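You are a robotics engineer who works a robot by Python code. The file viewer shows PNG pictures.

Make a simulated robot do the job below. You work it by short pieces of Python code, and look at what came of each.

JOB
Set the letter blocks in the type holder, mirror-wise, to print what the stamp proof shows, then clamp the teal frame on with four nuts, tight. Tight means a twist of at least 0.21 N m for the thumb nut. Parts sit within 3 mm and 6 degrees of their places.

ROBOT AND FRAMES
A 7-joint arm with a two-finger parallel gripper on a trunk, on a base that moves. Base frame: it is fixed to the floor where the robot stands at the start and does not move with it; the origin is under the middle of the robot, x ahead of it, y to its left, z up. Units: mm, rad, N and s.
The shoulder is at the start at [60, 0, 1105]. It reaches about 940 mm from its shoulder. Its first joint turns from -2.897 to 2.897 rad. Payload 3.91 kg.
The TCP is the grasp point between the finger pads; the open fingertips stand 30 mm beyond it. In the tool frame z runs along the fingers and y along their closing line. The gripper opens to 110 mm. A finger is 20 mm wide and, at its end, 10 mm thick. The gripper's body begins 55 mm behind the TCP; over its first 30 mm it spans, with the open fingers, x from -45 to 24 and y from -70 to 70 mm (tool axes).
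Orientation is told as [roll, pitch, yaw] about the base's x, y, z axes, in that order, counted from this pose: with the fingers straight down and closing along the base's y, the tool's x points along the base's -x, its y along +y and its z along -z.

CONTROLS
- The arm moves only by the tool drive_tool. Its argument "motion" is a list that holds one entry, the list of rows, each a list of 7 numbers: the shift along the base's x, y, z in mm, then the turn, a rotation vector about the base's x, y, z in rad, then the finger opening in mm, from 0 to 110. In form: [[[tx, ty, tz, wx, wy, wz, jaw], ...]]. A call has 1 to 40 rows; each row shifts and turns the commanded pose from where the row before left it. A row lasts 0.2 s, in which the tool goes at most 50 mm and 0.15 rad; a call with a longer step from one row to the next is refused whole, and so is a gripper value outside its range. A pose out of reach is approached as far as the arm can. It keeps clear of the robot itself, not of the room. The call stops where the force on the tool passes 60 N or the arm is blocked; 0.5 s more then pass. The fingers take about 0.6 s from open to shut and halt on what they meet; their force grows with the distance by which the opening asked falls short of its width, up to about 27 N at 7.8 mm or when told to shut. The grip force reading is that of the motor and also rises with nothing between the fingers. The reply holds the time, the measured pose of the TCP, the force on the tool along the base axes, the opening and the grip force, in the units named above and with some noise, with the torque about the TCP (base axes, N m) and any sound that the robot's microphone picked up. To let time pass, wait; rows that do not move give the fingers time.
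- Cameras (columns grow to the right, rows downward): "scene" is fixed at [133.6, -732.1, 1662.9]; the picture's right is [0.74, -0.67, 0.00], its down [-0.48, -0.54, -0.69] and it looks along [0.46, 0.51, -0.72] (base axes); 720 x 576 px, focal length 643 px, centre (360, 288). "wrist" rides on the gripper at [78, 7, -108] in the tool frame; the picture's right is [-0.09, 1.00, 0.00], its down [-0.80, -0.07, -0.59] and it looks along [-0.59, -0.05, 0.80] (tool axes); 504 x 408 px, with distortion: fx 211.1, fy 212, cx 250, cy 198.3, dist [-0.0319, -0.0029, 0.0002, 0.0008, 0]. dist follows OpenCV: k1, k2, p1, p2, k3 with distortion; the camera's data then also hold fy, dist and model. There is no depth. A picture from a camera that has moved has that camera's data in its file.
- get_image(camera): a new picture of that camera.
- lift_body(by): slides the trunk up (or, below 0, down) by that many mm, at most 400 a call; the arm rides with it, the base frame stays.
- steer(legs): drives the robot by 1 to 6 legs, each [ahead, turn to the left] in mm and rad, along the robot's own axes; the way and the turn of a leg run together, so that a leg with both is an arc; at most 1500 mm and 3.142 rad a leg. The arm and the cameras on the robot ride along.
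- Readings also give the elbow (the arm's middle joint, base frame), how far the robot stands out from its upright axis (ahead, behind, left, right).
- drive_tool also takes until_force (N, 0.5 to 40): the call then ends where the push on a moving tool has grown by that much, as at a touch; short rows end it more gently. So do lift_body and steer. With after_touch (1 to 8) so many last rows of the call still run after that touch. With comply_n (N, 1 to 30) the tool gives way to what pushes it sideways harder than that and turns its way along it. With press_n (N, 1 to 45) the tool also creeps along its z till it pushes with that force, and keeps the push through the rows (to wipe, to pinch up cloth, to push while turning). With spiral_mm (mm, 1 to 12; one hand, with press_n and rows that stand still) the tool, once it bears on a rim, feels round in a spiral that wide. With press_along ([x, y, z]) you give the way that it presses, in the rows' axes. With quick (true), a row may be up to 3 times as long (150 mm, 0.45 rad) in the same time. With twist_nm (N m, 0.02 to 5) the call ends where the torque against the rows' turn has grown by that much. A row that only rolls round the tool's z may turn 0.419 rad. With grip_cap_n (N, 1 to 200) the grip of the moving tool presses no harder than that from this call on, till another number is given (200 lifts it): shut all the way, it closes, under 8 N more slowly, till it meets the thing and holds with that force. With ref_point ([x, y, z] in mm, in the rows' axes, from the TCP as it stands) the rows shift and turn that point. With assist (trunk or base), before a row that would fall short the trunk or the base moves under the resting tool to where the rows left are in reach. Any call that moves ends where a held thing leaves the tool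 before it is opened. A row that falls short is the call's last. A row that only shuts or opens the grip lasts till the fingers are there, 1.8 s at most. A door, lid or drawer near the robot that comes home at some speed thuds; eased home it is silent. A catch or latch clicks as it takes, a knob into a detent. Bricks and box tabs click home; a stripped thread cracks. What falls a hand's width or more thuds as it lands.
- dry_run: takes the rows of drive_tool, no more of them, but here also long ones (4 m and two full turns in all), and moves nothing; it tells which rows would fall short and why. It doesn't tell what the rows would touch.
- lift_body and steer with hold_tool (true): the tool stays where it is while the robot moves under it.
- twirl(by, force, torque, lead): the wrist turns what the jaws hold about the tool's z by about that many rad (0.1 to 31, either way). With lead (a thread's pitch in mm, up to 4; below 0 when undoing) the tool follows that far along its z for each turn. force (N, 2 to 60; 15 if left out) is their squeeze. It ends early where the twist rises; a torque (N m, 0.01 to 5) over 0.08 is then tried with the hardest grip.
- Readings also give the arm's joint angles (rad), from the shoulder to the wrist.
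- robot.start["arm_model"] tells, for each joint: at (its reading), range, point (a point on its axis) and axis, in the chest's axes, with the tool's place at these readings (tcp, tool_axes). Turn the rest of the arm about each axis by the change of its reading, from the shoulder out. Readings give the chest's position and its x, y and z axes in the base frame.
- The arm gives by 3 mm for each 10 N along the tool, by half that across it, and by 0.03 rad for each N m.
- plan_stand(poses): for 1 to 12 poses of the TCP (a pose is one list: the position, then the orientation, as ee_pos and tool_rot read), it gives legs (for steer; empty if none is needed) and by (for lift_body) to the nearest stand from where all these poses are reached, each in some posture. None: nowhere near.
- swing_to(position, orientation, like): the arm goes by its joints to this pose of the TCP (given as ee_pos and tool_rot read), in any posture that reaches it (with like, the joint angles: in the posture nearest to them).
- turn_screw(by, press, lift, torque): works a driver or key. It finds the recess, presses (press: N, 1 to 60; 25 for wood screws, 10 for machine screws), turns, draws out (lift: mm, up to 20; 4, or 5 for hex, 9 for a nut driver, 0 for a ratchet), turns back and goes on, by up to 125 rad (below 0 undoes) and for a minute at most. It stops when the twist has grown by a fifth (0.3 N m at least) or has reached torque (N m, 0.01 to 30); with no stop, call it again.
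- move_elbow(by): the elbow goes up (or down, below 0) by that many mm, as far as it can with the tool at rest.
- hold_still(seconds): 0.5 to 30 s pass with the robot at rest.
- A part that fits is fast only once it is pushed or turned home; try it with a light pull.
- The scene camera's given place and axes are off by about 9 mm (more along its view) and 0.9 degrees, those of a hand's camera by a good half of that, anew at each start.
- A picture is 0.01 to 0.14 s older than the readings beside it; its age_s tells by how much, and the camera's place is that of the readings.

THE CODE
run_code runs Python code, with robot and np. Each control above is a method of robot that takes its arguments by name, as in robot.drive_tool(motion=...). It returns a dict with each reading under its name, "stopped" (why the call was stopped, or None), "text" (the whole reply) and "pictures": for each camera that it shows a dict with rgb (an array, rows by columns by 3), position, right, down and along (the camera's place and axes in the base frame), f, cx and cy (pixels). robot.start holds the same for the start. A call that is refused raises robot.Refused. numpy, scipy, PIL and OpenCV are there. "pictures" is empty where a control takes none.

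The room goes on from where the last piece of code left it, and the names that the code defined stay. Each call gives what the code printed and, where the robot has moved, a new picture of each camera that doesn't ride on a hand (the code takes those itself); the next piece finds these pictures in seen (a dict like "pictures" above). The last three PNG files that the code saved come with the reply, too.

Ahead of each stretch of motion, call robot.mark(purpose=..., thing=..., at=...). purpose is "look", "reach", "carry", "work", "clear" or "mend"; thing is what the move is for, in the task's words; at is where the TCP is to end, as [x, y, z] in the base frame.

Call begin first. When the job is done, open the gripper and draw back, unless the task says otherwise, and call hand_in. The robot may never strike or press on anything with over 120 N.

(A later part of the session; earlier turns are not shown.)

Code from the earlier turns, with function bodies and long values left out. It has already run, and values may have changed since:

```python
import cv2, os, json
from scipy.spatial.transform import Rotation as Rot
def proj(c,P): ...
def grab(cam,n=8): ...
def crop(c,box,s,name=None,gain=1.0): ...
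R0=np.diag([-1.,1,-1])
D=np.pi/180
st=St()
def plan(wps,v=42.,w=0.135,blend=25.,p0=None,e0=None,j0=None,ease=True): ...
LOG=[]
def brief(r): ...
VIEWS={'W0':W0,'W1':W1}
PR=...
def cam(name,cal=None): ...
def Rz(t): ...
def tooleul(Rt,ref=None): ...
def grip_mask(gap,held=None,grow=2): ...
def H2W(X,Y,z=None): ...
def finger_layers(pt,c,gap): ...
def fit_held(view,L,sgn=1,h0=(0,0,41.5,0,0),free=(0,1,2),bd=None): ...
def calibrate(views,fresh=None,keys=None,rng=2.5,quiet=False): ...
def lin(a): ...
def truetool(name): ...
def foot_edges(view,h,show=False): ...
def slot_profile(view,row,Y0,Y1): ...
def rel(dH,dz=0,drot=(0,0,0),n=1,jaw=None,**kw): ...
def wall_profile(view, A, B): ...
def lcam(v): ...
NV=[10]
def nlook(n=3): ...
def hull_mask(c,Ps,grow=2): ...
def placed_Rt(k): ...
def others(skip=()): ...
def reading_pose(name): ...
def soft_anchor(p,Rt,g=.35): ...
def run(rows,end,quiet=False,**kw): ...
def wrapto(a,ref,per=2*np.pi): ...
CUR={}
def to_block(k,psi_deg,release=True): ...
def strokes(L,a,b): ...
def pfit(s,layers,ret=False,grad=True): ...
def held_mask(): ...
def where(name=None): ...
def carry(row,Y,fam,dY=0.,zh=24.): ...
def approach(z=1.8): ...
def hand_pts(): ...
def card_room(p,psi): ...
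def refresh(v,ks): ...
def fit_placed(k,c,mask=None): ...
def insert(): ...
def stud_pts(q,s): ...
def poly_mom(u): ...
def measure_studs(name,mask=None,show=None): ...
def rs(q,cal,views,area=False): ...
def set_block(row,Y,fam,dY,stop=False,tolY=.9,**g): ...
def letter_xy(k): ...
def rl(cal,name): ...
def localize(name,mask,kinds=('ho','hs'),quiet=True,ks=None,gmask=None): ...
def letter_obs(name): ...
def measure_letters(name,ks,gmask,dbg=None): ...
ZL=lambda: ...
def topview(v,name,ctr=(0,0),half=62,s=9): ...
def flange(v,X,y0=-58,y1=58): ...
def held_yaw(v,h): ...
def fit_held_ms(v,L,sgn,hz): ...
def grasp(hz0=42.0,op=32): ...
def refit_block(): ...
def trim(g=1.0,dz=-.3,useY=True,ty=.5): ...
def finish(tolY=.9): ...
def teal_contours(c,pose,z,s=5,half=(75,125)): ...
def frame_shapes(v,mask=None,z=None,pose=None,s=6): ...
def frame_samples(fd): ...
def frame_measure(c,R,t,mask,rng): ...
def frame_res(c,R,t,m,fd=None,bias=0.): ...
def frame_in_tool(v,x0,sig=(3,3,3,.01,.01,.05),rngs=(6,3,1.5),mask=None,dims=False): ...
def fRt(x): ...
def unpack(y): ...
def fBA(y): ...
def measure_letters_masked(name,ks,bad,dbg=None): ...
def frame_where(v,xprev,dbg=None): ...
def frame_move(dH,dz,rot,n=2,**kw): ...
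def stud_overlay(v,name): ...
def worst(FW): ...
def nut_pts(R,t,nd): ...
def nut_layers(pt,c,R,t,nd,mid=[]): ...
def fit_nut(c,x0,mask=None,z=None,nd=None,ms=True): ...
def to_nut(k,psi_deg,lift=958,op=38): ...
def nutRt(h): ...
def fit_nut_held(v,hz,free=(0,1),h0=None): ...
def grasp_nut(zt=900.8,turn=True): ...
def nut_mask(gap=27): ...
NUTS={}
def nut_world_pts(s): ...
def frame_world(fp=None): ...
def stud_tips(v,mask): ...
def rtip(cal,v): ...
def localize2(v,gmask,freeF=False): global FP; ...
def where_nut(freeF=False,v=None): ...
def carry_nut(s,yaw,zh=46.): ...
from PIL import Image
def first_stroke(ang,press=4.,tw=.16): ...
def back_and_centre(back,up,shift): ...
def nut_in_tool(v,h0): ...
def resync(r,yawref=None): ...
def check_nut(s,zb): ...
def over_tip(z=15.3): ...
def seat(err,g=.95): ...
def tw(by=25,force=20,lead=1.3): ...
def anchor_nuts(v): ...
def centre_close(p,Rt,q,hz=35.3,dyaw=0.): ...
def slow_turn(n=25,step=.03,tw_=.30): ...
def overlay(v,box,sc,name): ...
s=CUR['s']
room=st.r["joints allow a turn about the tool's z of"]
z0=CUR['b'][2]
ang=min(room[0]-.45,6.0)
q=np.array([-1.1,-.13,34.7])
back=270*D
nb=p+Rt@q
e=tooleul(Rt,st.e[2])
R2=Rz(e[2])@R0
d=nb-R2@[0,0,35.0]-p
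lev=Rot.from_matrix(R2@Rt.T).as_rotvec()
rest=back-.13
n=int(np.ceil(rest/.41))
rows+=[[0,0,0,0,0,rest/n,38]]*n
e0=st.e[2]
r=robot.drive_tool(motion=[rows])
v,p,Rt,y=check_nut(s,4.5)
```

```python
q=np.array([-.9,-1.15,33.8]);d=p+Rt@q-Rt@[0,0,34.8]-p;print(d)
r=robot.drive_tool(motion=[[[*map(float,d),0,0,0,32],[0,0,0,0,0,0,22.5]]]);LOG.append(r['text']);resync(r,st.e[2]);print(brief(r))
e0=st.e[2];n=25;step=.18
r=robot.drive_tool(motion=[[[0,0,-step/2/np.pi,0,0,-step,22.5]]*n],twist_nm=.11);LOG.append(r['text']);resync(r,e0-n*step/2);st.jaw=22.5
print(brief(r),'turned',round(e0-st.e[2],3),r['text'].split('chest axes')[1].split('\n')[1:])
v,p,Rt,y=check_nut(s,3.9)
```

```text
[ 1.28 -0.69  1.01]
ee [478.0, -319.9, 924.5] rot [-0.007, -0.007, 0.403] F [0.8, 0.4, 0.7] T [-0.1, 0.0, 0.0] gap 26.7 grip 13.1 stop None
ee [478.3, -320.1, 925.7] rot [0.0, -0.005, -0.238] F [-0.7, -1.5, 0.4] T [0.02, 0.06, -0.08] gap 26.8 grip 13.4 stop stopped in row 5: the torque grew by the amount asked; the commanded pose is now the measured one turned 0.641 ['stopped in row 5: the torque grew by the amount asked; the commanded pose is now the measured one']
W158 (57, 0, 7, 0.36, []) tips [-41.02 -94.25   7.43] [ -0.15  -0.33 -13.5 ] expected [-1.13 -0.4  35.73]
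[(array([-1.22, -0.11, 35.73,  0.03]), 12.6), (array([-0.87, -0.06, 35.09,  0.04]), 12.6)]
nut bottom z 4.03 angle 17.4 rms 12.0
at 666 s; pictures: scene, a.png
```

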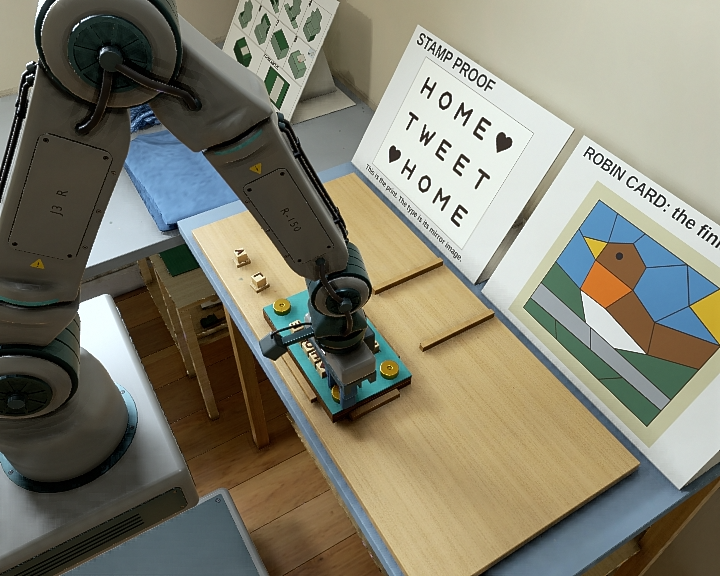

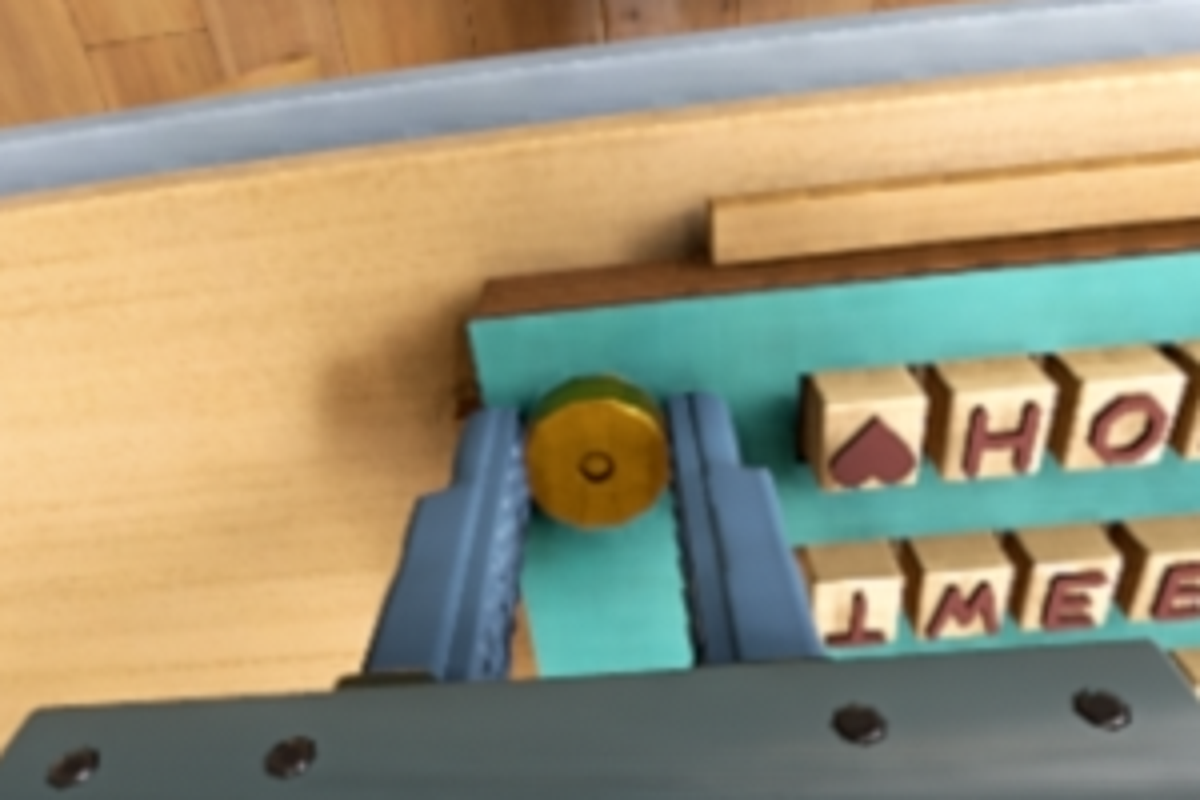

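```python
e0=st.e[2]
r=robot.drive_tool(motion=[[[0,0,0,0,0,0,14]]+[[0,0,0,0,0,-.04,14]]*35],twist_nm=.32);LOG.append(r['text']);resync(r,e0-.7);st.jaw=14
print(brief(r),'turned',round(e0-st.e[2],3),r['text'].split('chest axes')[1].split('\n')[1:])
v,p,Rt,y=check_nut(s,3.9)
```

```text
ee [478.2, -320.3, 925.7] rot [0.001, -0.006, -0.464] F [0.0, -0.1, 0.0] T [0.13, -0.04, -0.13] gap 26.5 grip 25.6 stop stopped in row 8: the torque grew by the amount asked; the commanded pose is now the measured one turned 0.226 ['stopped in row 8: the torque grew by the amount asked; the commanded pose is now the measured one']
W159 (52, 0, 11, 0.48, []) tips [-40.61 -94.31   7.55] [  0.01  -0.28 -26.33] expected [-0.79 -0.19 35.85]
[(array([-0.63, -0.06, 35.85,  0.  ]), 12.5), (array([ 0.25,  0.07, 34.21, -0.01]), 12.4)]
nut bottom z 3.64 angle 4.6 rms 12.3
at 670 s; pictures: scene, a.png
```

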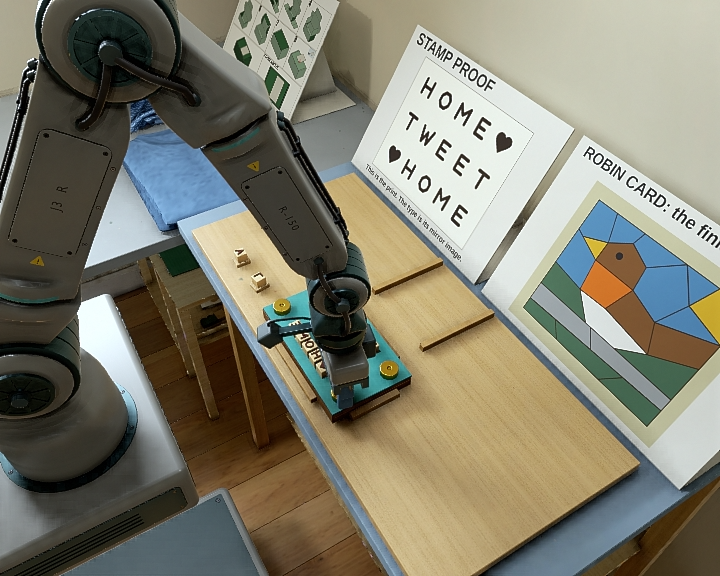

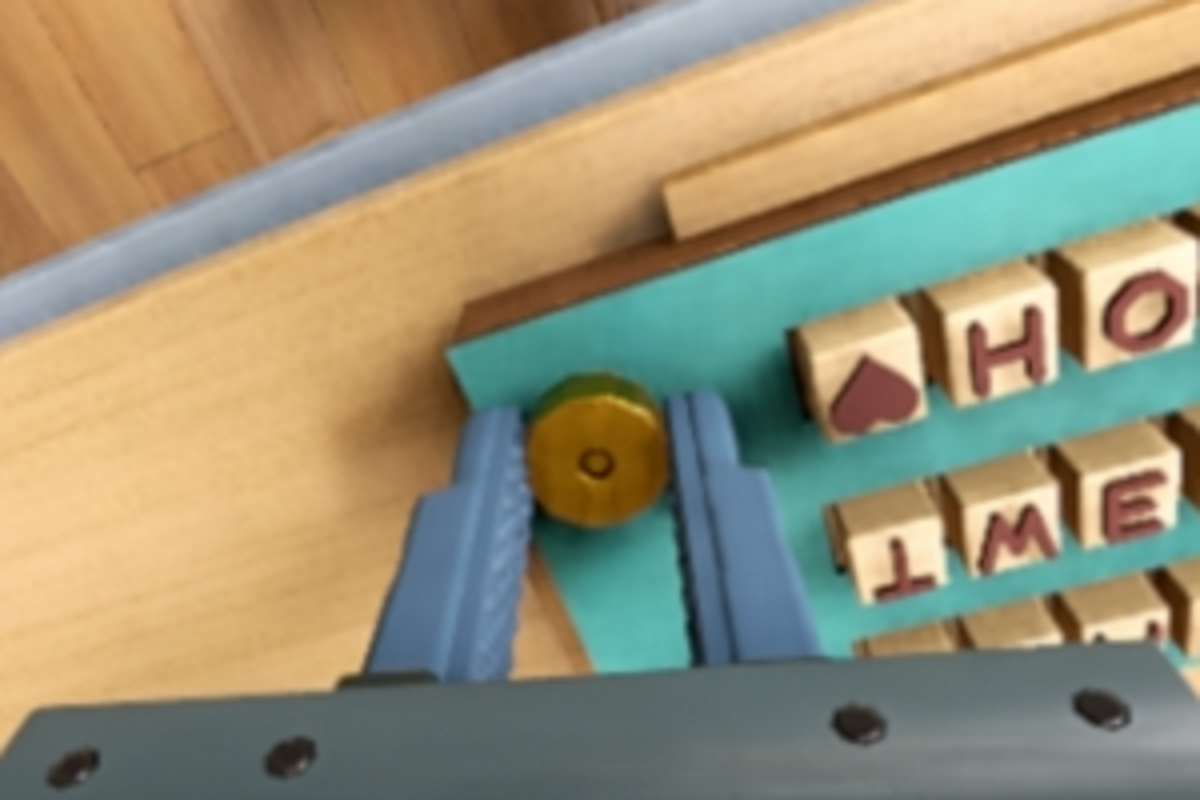

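```python
e0=st.e[2]
r=robot.drive_tool(motion=[[[0,0,0,0,0,-.03,14]]*3],twist_nm=.58);LOG.append(r['text']);resync(r,e0)
print(brief(r),'turned',round(e0-st.e[2],3),r['text'].split('chest axes')[1].split('\n')[1:])
v,p,Rt,y=check_nut(s,3.9)
```

```text
ee [478.4, -320.4, 925.6] rot [0.0, -0.007, -0.539] F [1.3, -2.5, 3.3] T [-0.01, -0.04, 0.33] gap 26.5 grip 26.5 stop None turned 0.075 []
W160 (52, 0, 12, 0.52, []) tips [-40.21 -94.37   7.45] [ -0.07  -0.4  -30.62] expected [-0.38 -0.2  35.75]
[(array([-0.24, -0.09, 35.75,  0.19]), 13.5), (array([ 0.65,  0.07, 34.13,  0.03]), 13.0)]
nut bottom z 3.59 angle 2.4 rms 13.1
at 672 s; pictures: scene, a.png
```

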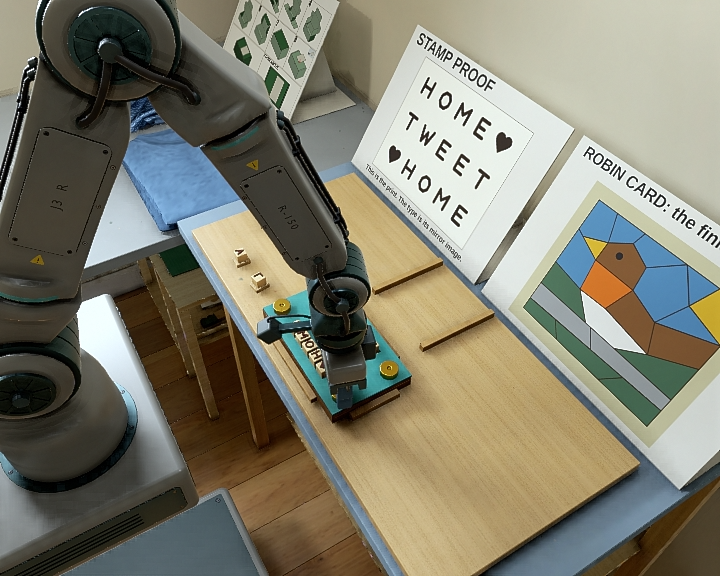

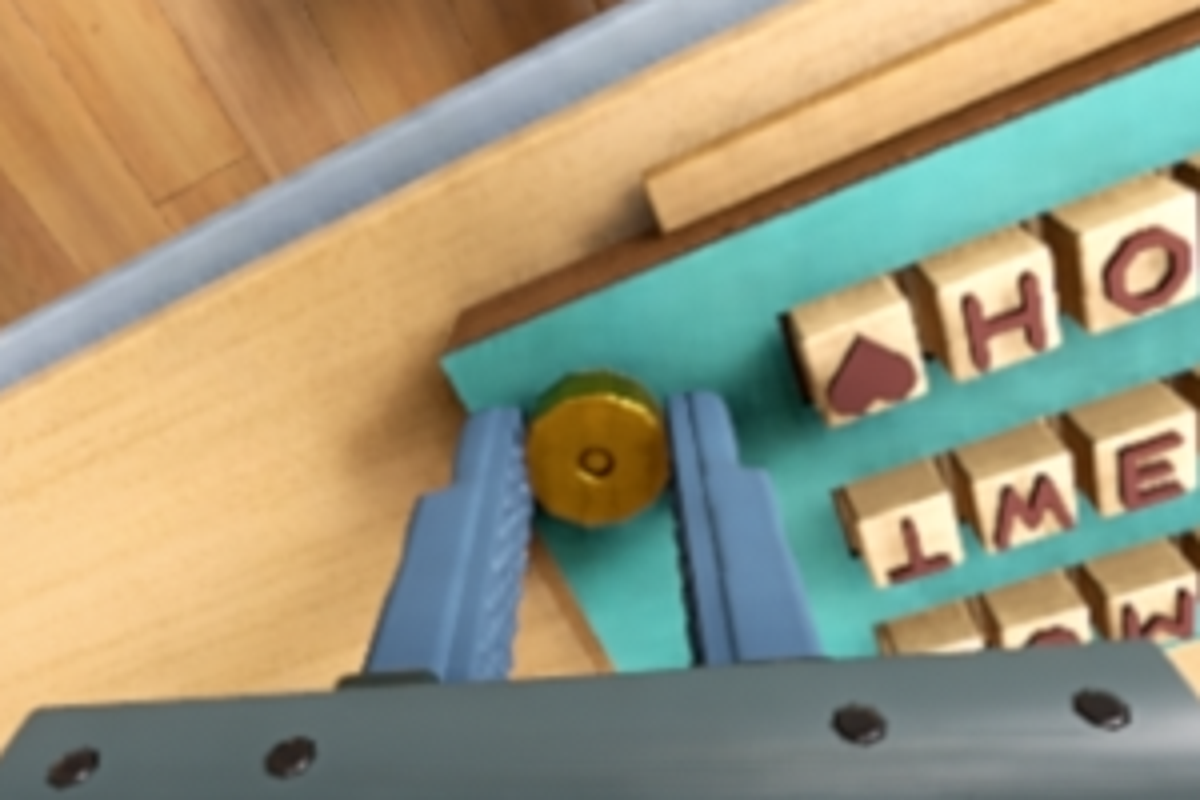

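```python
NUTS[(-1,-1)]=3.9
end=np.array([505,-220,1080.])
robot.mark(purpose="clear",thing="thumb nut",at=end.tolist())
st.jaw=40
rows,Y=plan([((*st.p[:2],985),st.e,40),(end,[0,0,st.e[2]],60)],blend=30)
r=run([[0,0,0,0,0,0,40]]+rows,Y[-1]);print(r['text'])
v=nlook(6);crop(VIEWS[v],(40,0,470,260),3.5,'/tmp/a.png')
c,_=grab('scene',8);crop(c,(230,250,450,440),6,'/tmp/b.png');SF=c
crop(c,(370,40,560,260),4,'/tmp/c.png')
print([t.split('\n')[-1] for t in LOG[-60:] if 'sound' in t or 'heard' in t or 'crack' in t])
```

```text
ee [506.1, -219.5, 1077.3] rot [-0.003, 0.002, -0.551] F [0.3, -0.4, 0.2] T [-0.03, 0.0, 0.01] gap 59.7 grip 0.0 stop None
clock: 675.1
ee_pos: [506.1, -219.5, 1077.3]
tool_rot: [-0.003, 0.002, -0.551]
contact_force: [0.3, -0.4, 0.2]
ft_torque: [-0.03, 0.0, 0.01]
finger_gap: 59.7
grip_force: 0.0
joint angles: [-0.066, 0.038, -0.04, 2.248, 0.002, 0.857, 0.354]
elbow: [221.9, -163.8, 1483.6]
joints allow a turn about the tool's z of: [2.618, -3.316]
trunk travel left (down, up): [-550.0, 60.0]
robot x, y, heading: [114.0, -137.0, -0.22]
stands out: [449.0, 250.0, 258.0, 258.0]
chest position: [112.9, -139.4, 1105.6]
chest axes: [[0.9756, -0.2194, -0.0001], [0.2194, 0.9756, -0.0001], [0.0001, 0.0, 1.0]]
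[]
at 675 s; pictures: scene, a.png, b.png, c.png
```

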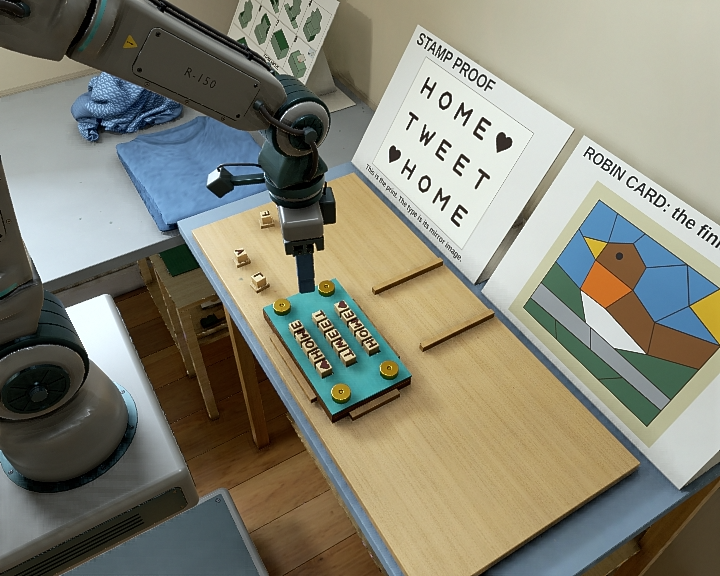

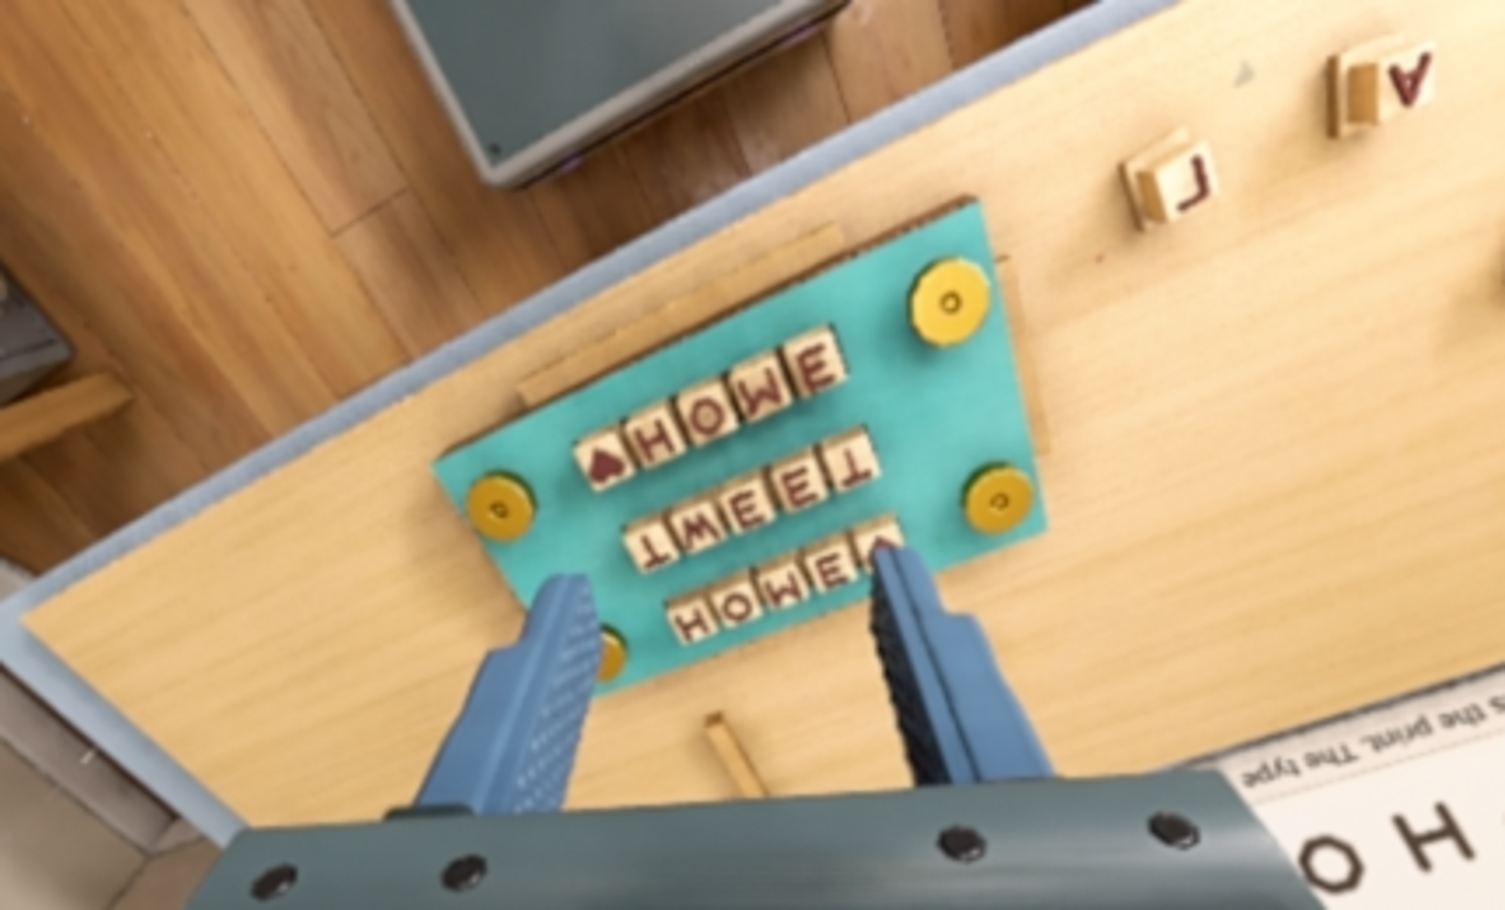

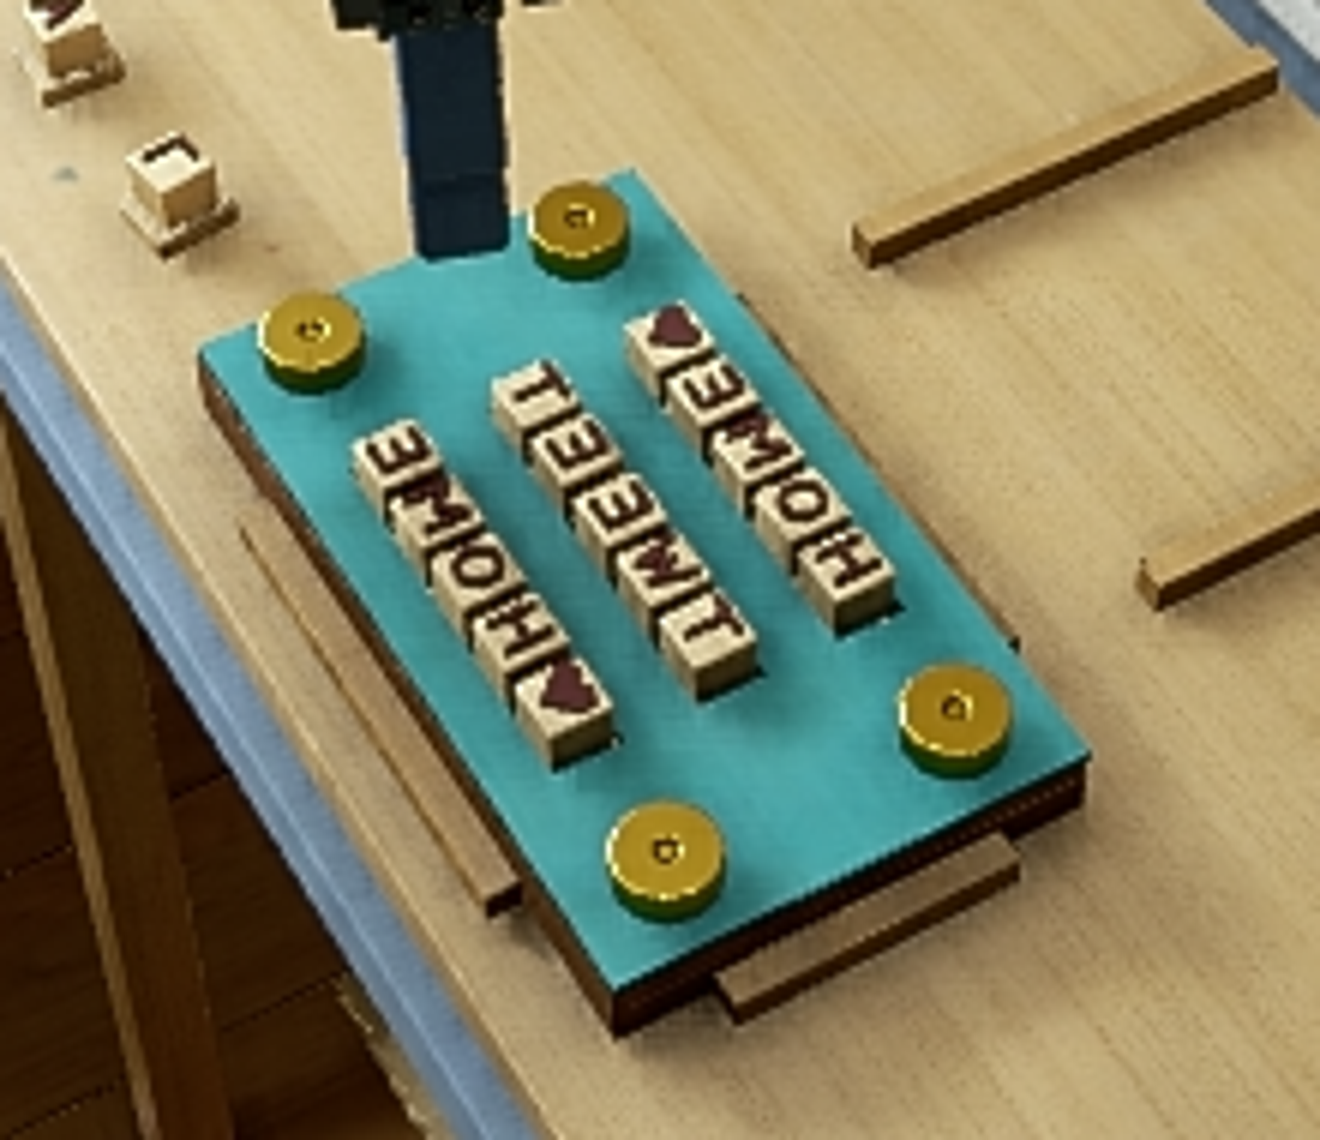

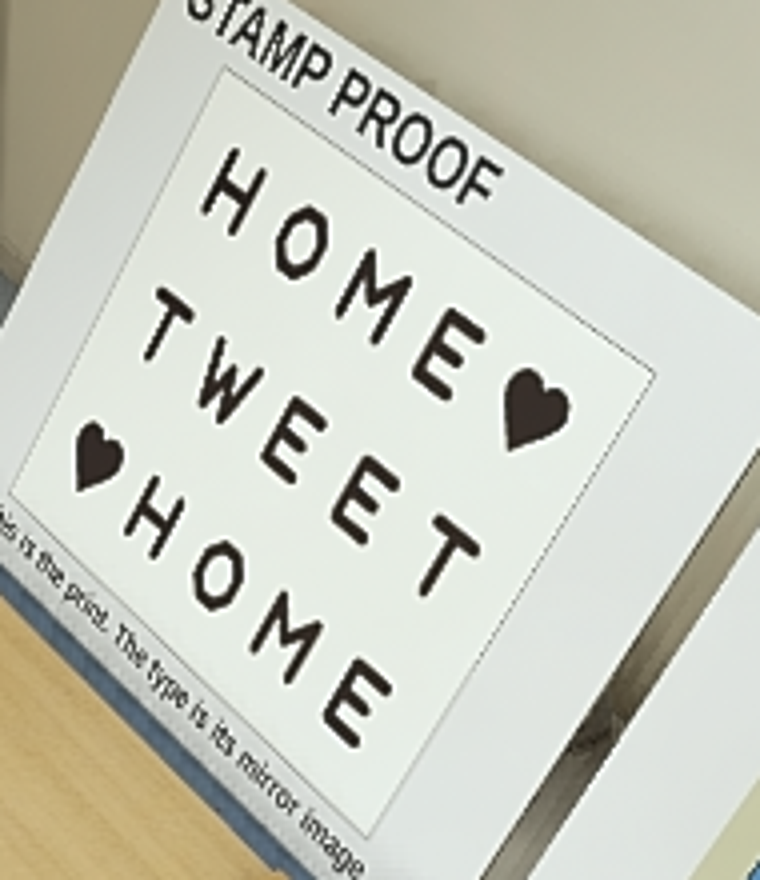

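```python
v='W%d'%NV[0];p,Rt=localize2(v,grip_mask(60));c=cam(v);print(VIEWS[v]['loc'],'shift from reading',p-np.array(st.r['ee_pos']))
Xs=np.arange(70,-70,-.15);Ys=np.arange(-125,125,.15)   # left-right mirrored: as it prints
XX,YY=np.meshgrid(Xs,Ys,indexing='ij')
Pw=(Rz(PR['ht'])@np.stack([XX.ravel(),YY.ravel(),0*XX.ravel()+18])).T+[PR['hx'],PR['hy'],PR['hz']]
u=proj(c,Pw).reshape(*XX.shape,2).astype(np.float32)
Image.fromarray(np.clip(cv2.remap(VIEWS[v]['rgb'].astype(np.float32),u[...,0],u[...,1],cv2.INTER_CUBIC),0,255).astype(np.uint8)).save('/tmp/a.png')
for vv,s_ in [('W131',(1,-1)),('W153',(1,-1)),('W156',(1,-1)),('W139',(-1,1)),('W143',(-1,1)),('W144',(-1,1)),('W147',(-1,1)),('W149',(-1,1)),(v,(-1,1)),(v,(1,1)),(v,(-1,-1))]:
    A=H2W(s_[0]*PR['ux'],s_[1]*PR['uy'],PR['hz']+3.9)
    y,e,it=fit_nut(cam(vv),np.r_[A[:2],0],grip_mask(VIEWS[vv]['r']['finger_gap'],grow=1),z=A[2])
    print(vv,s_,'angle',round(y[2]/D%30,1),'off',(y[:2]-A[:2]).round(1),'rms',round(e,1))
print([t for t in LOG if 'sound' in t or 'crack' in t or 'thud' in t][-3:])
```

```text
(74, 0, 12, 0.51, []) shift from reading [-2.08 -0.09  1.79]
W131 (1, -1) angle 22.5 off [-0.2  0.2] rms 12.5
W153 (1, -1) angle 20.6 off [-0.2  0.1] rms 13.8
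W156 (1, -1) angle 22.4 off [-0.2  0.3] rms 15.1
W139 (-1, 1) angle 5.3 off [-0.1  0.4] rms 14.1
W143 (-1, 1) angle 5.2 off [-0.1  0.9] rms 18.6
W144 (-1, 1) angle 4.8 off [-0.   0.9] rms 18.6
W147 (-1, 1) angle 7.8 off [-0.1  0.4] rms 16.9
W149 (-1, 1) angle 7.7 off [0.1 0.6] rms 15.8
W161 (-1, 1) angle 4.1 off [-0.1  1.2] rms 14.8
W161 (1, 1) angle 11.3 off [0.2 1. ] rms 13.4
W161 (-1, -1) angle 29.0 off [-0.5  0.2] rms 12.0
[]
at 675 s; pictures: a.png
```

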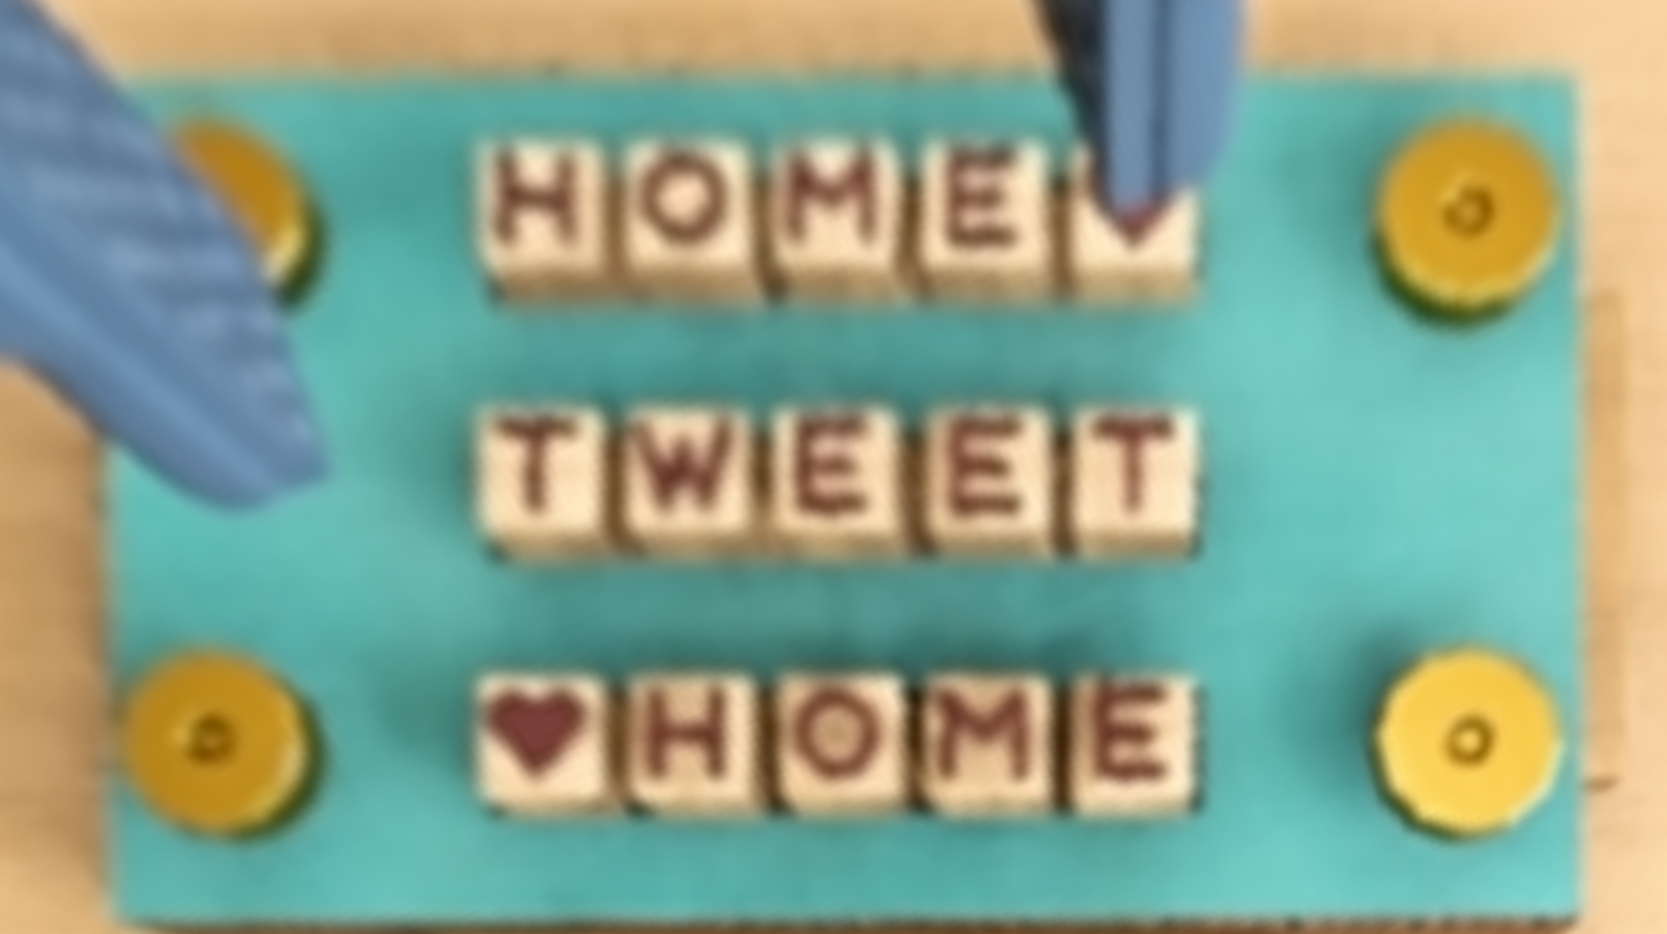

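Request:
hand_in()

```text
Handed in.
```

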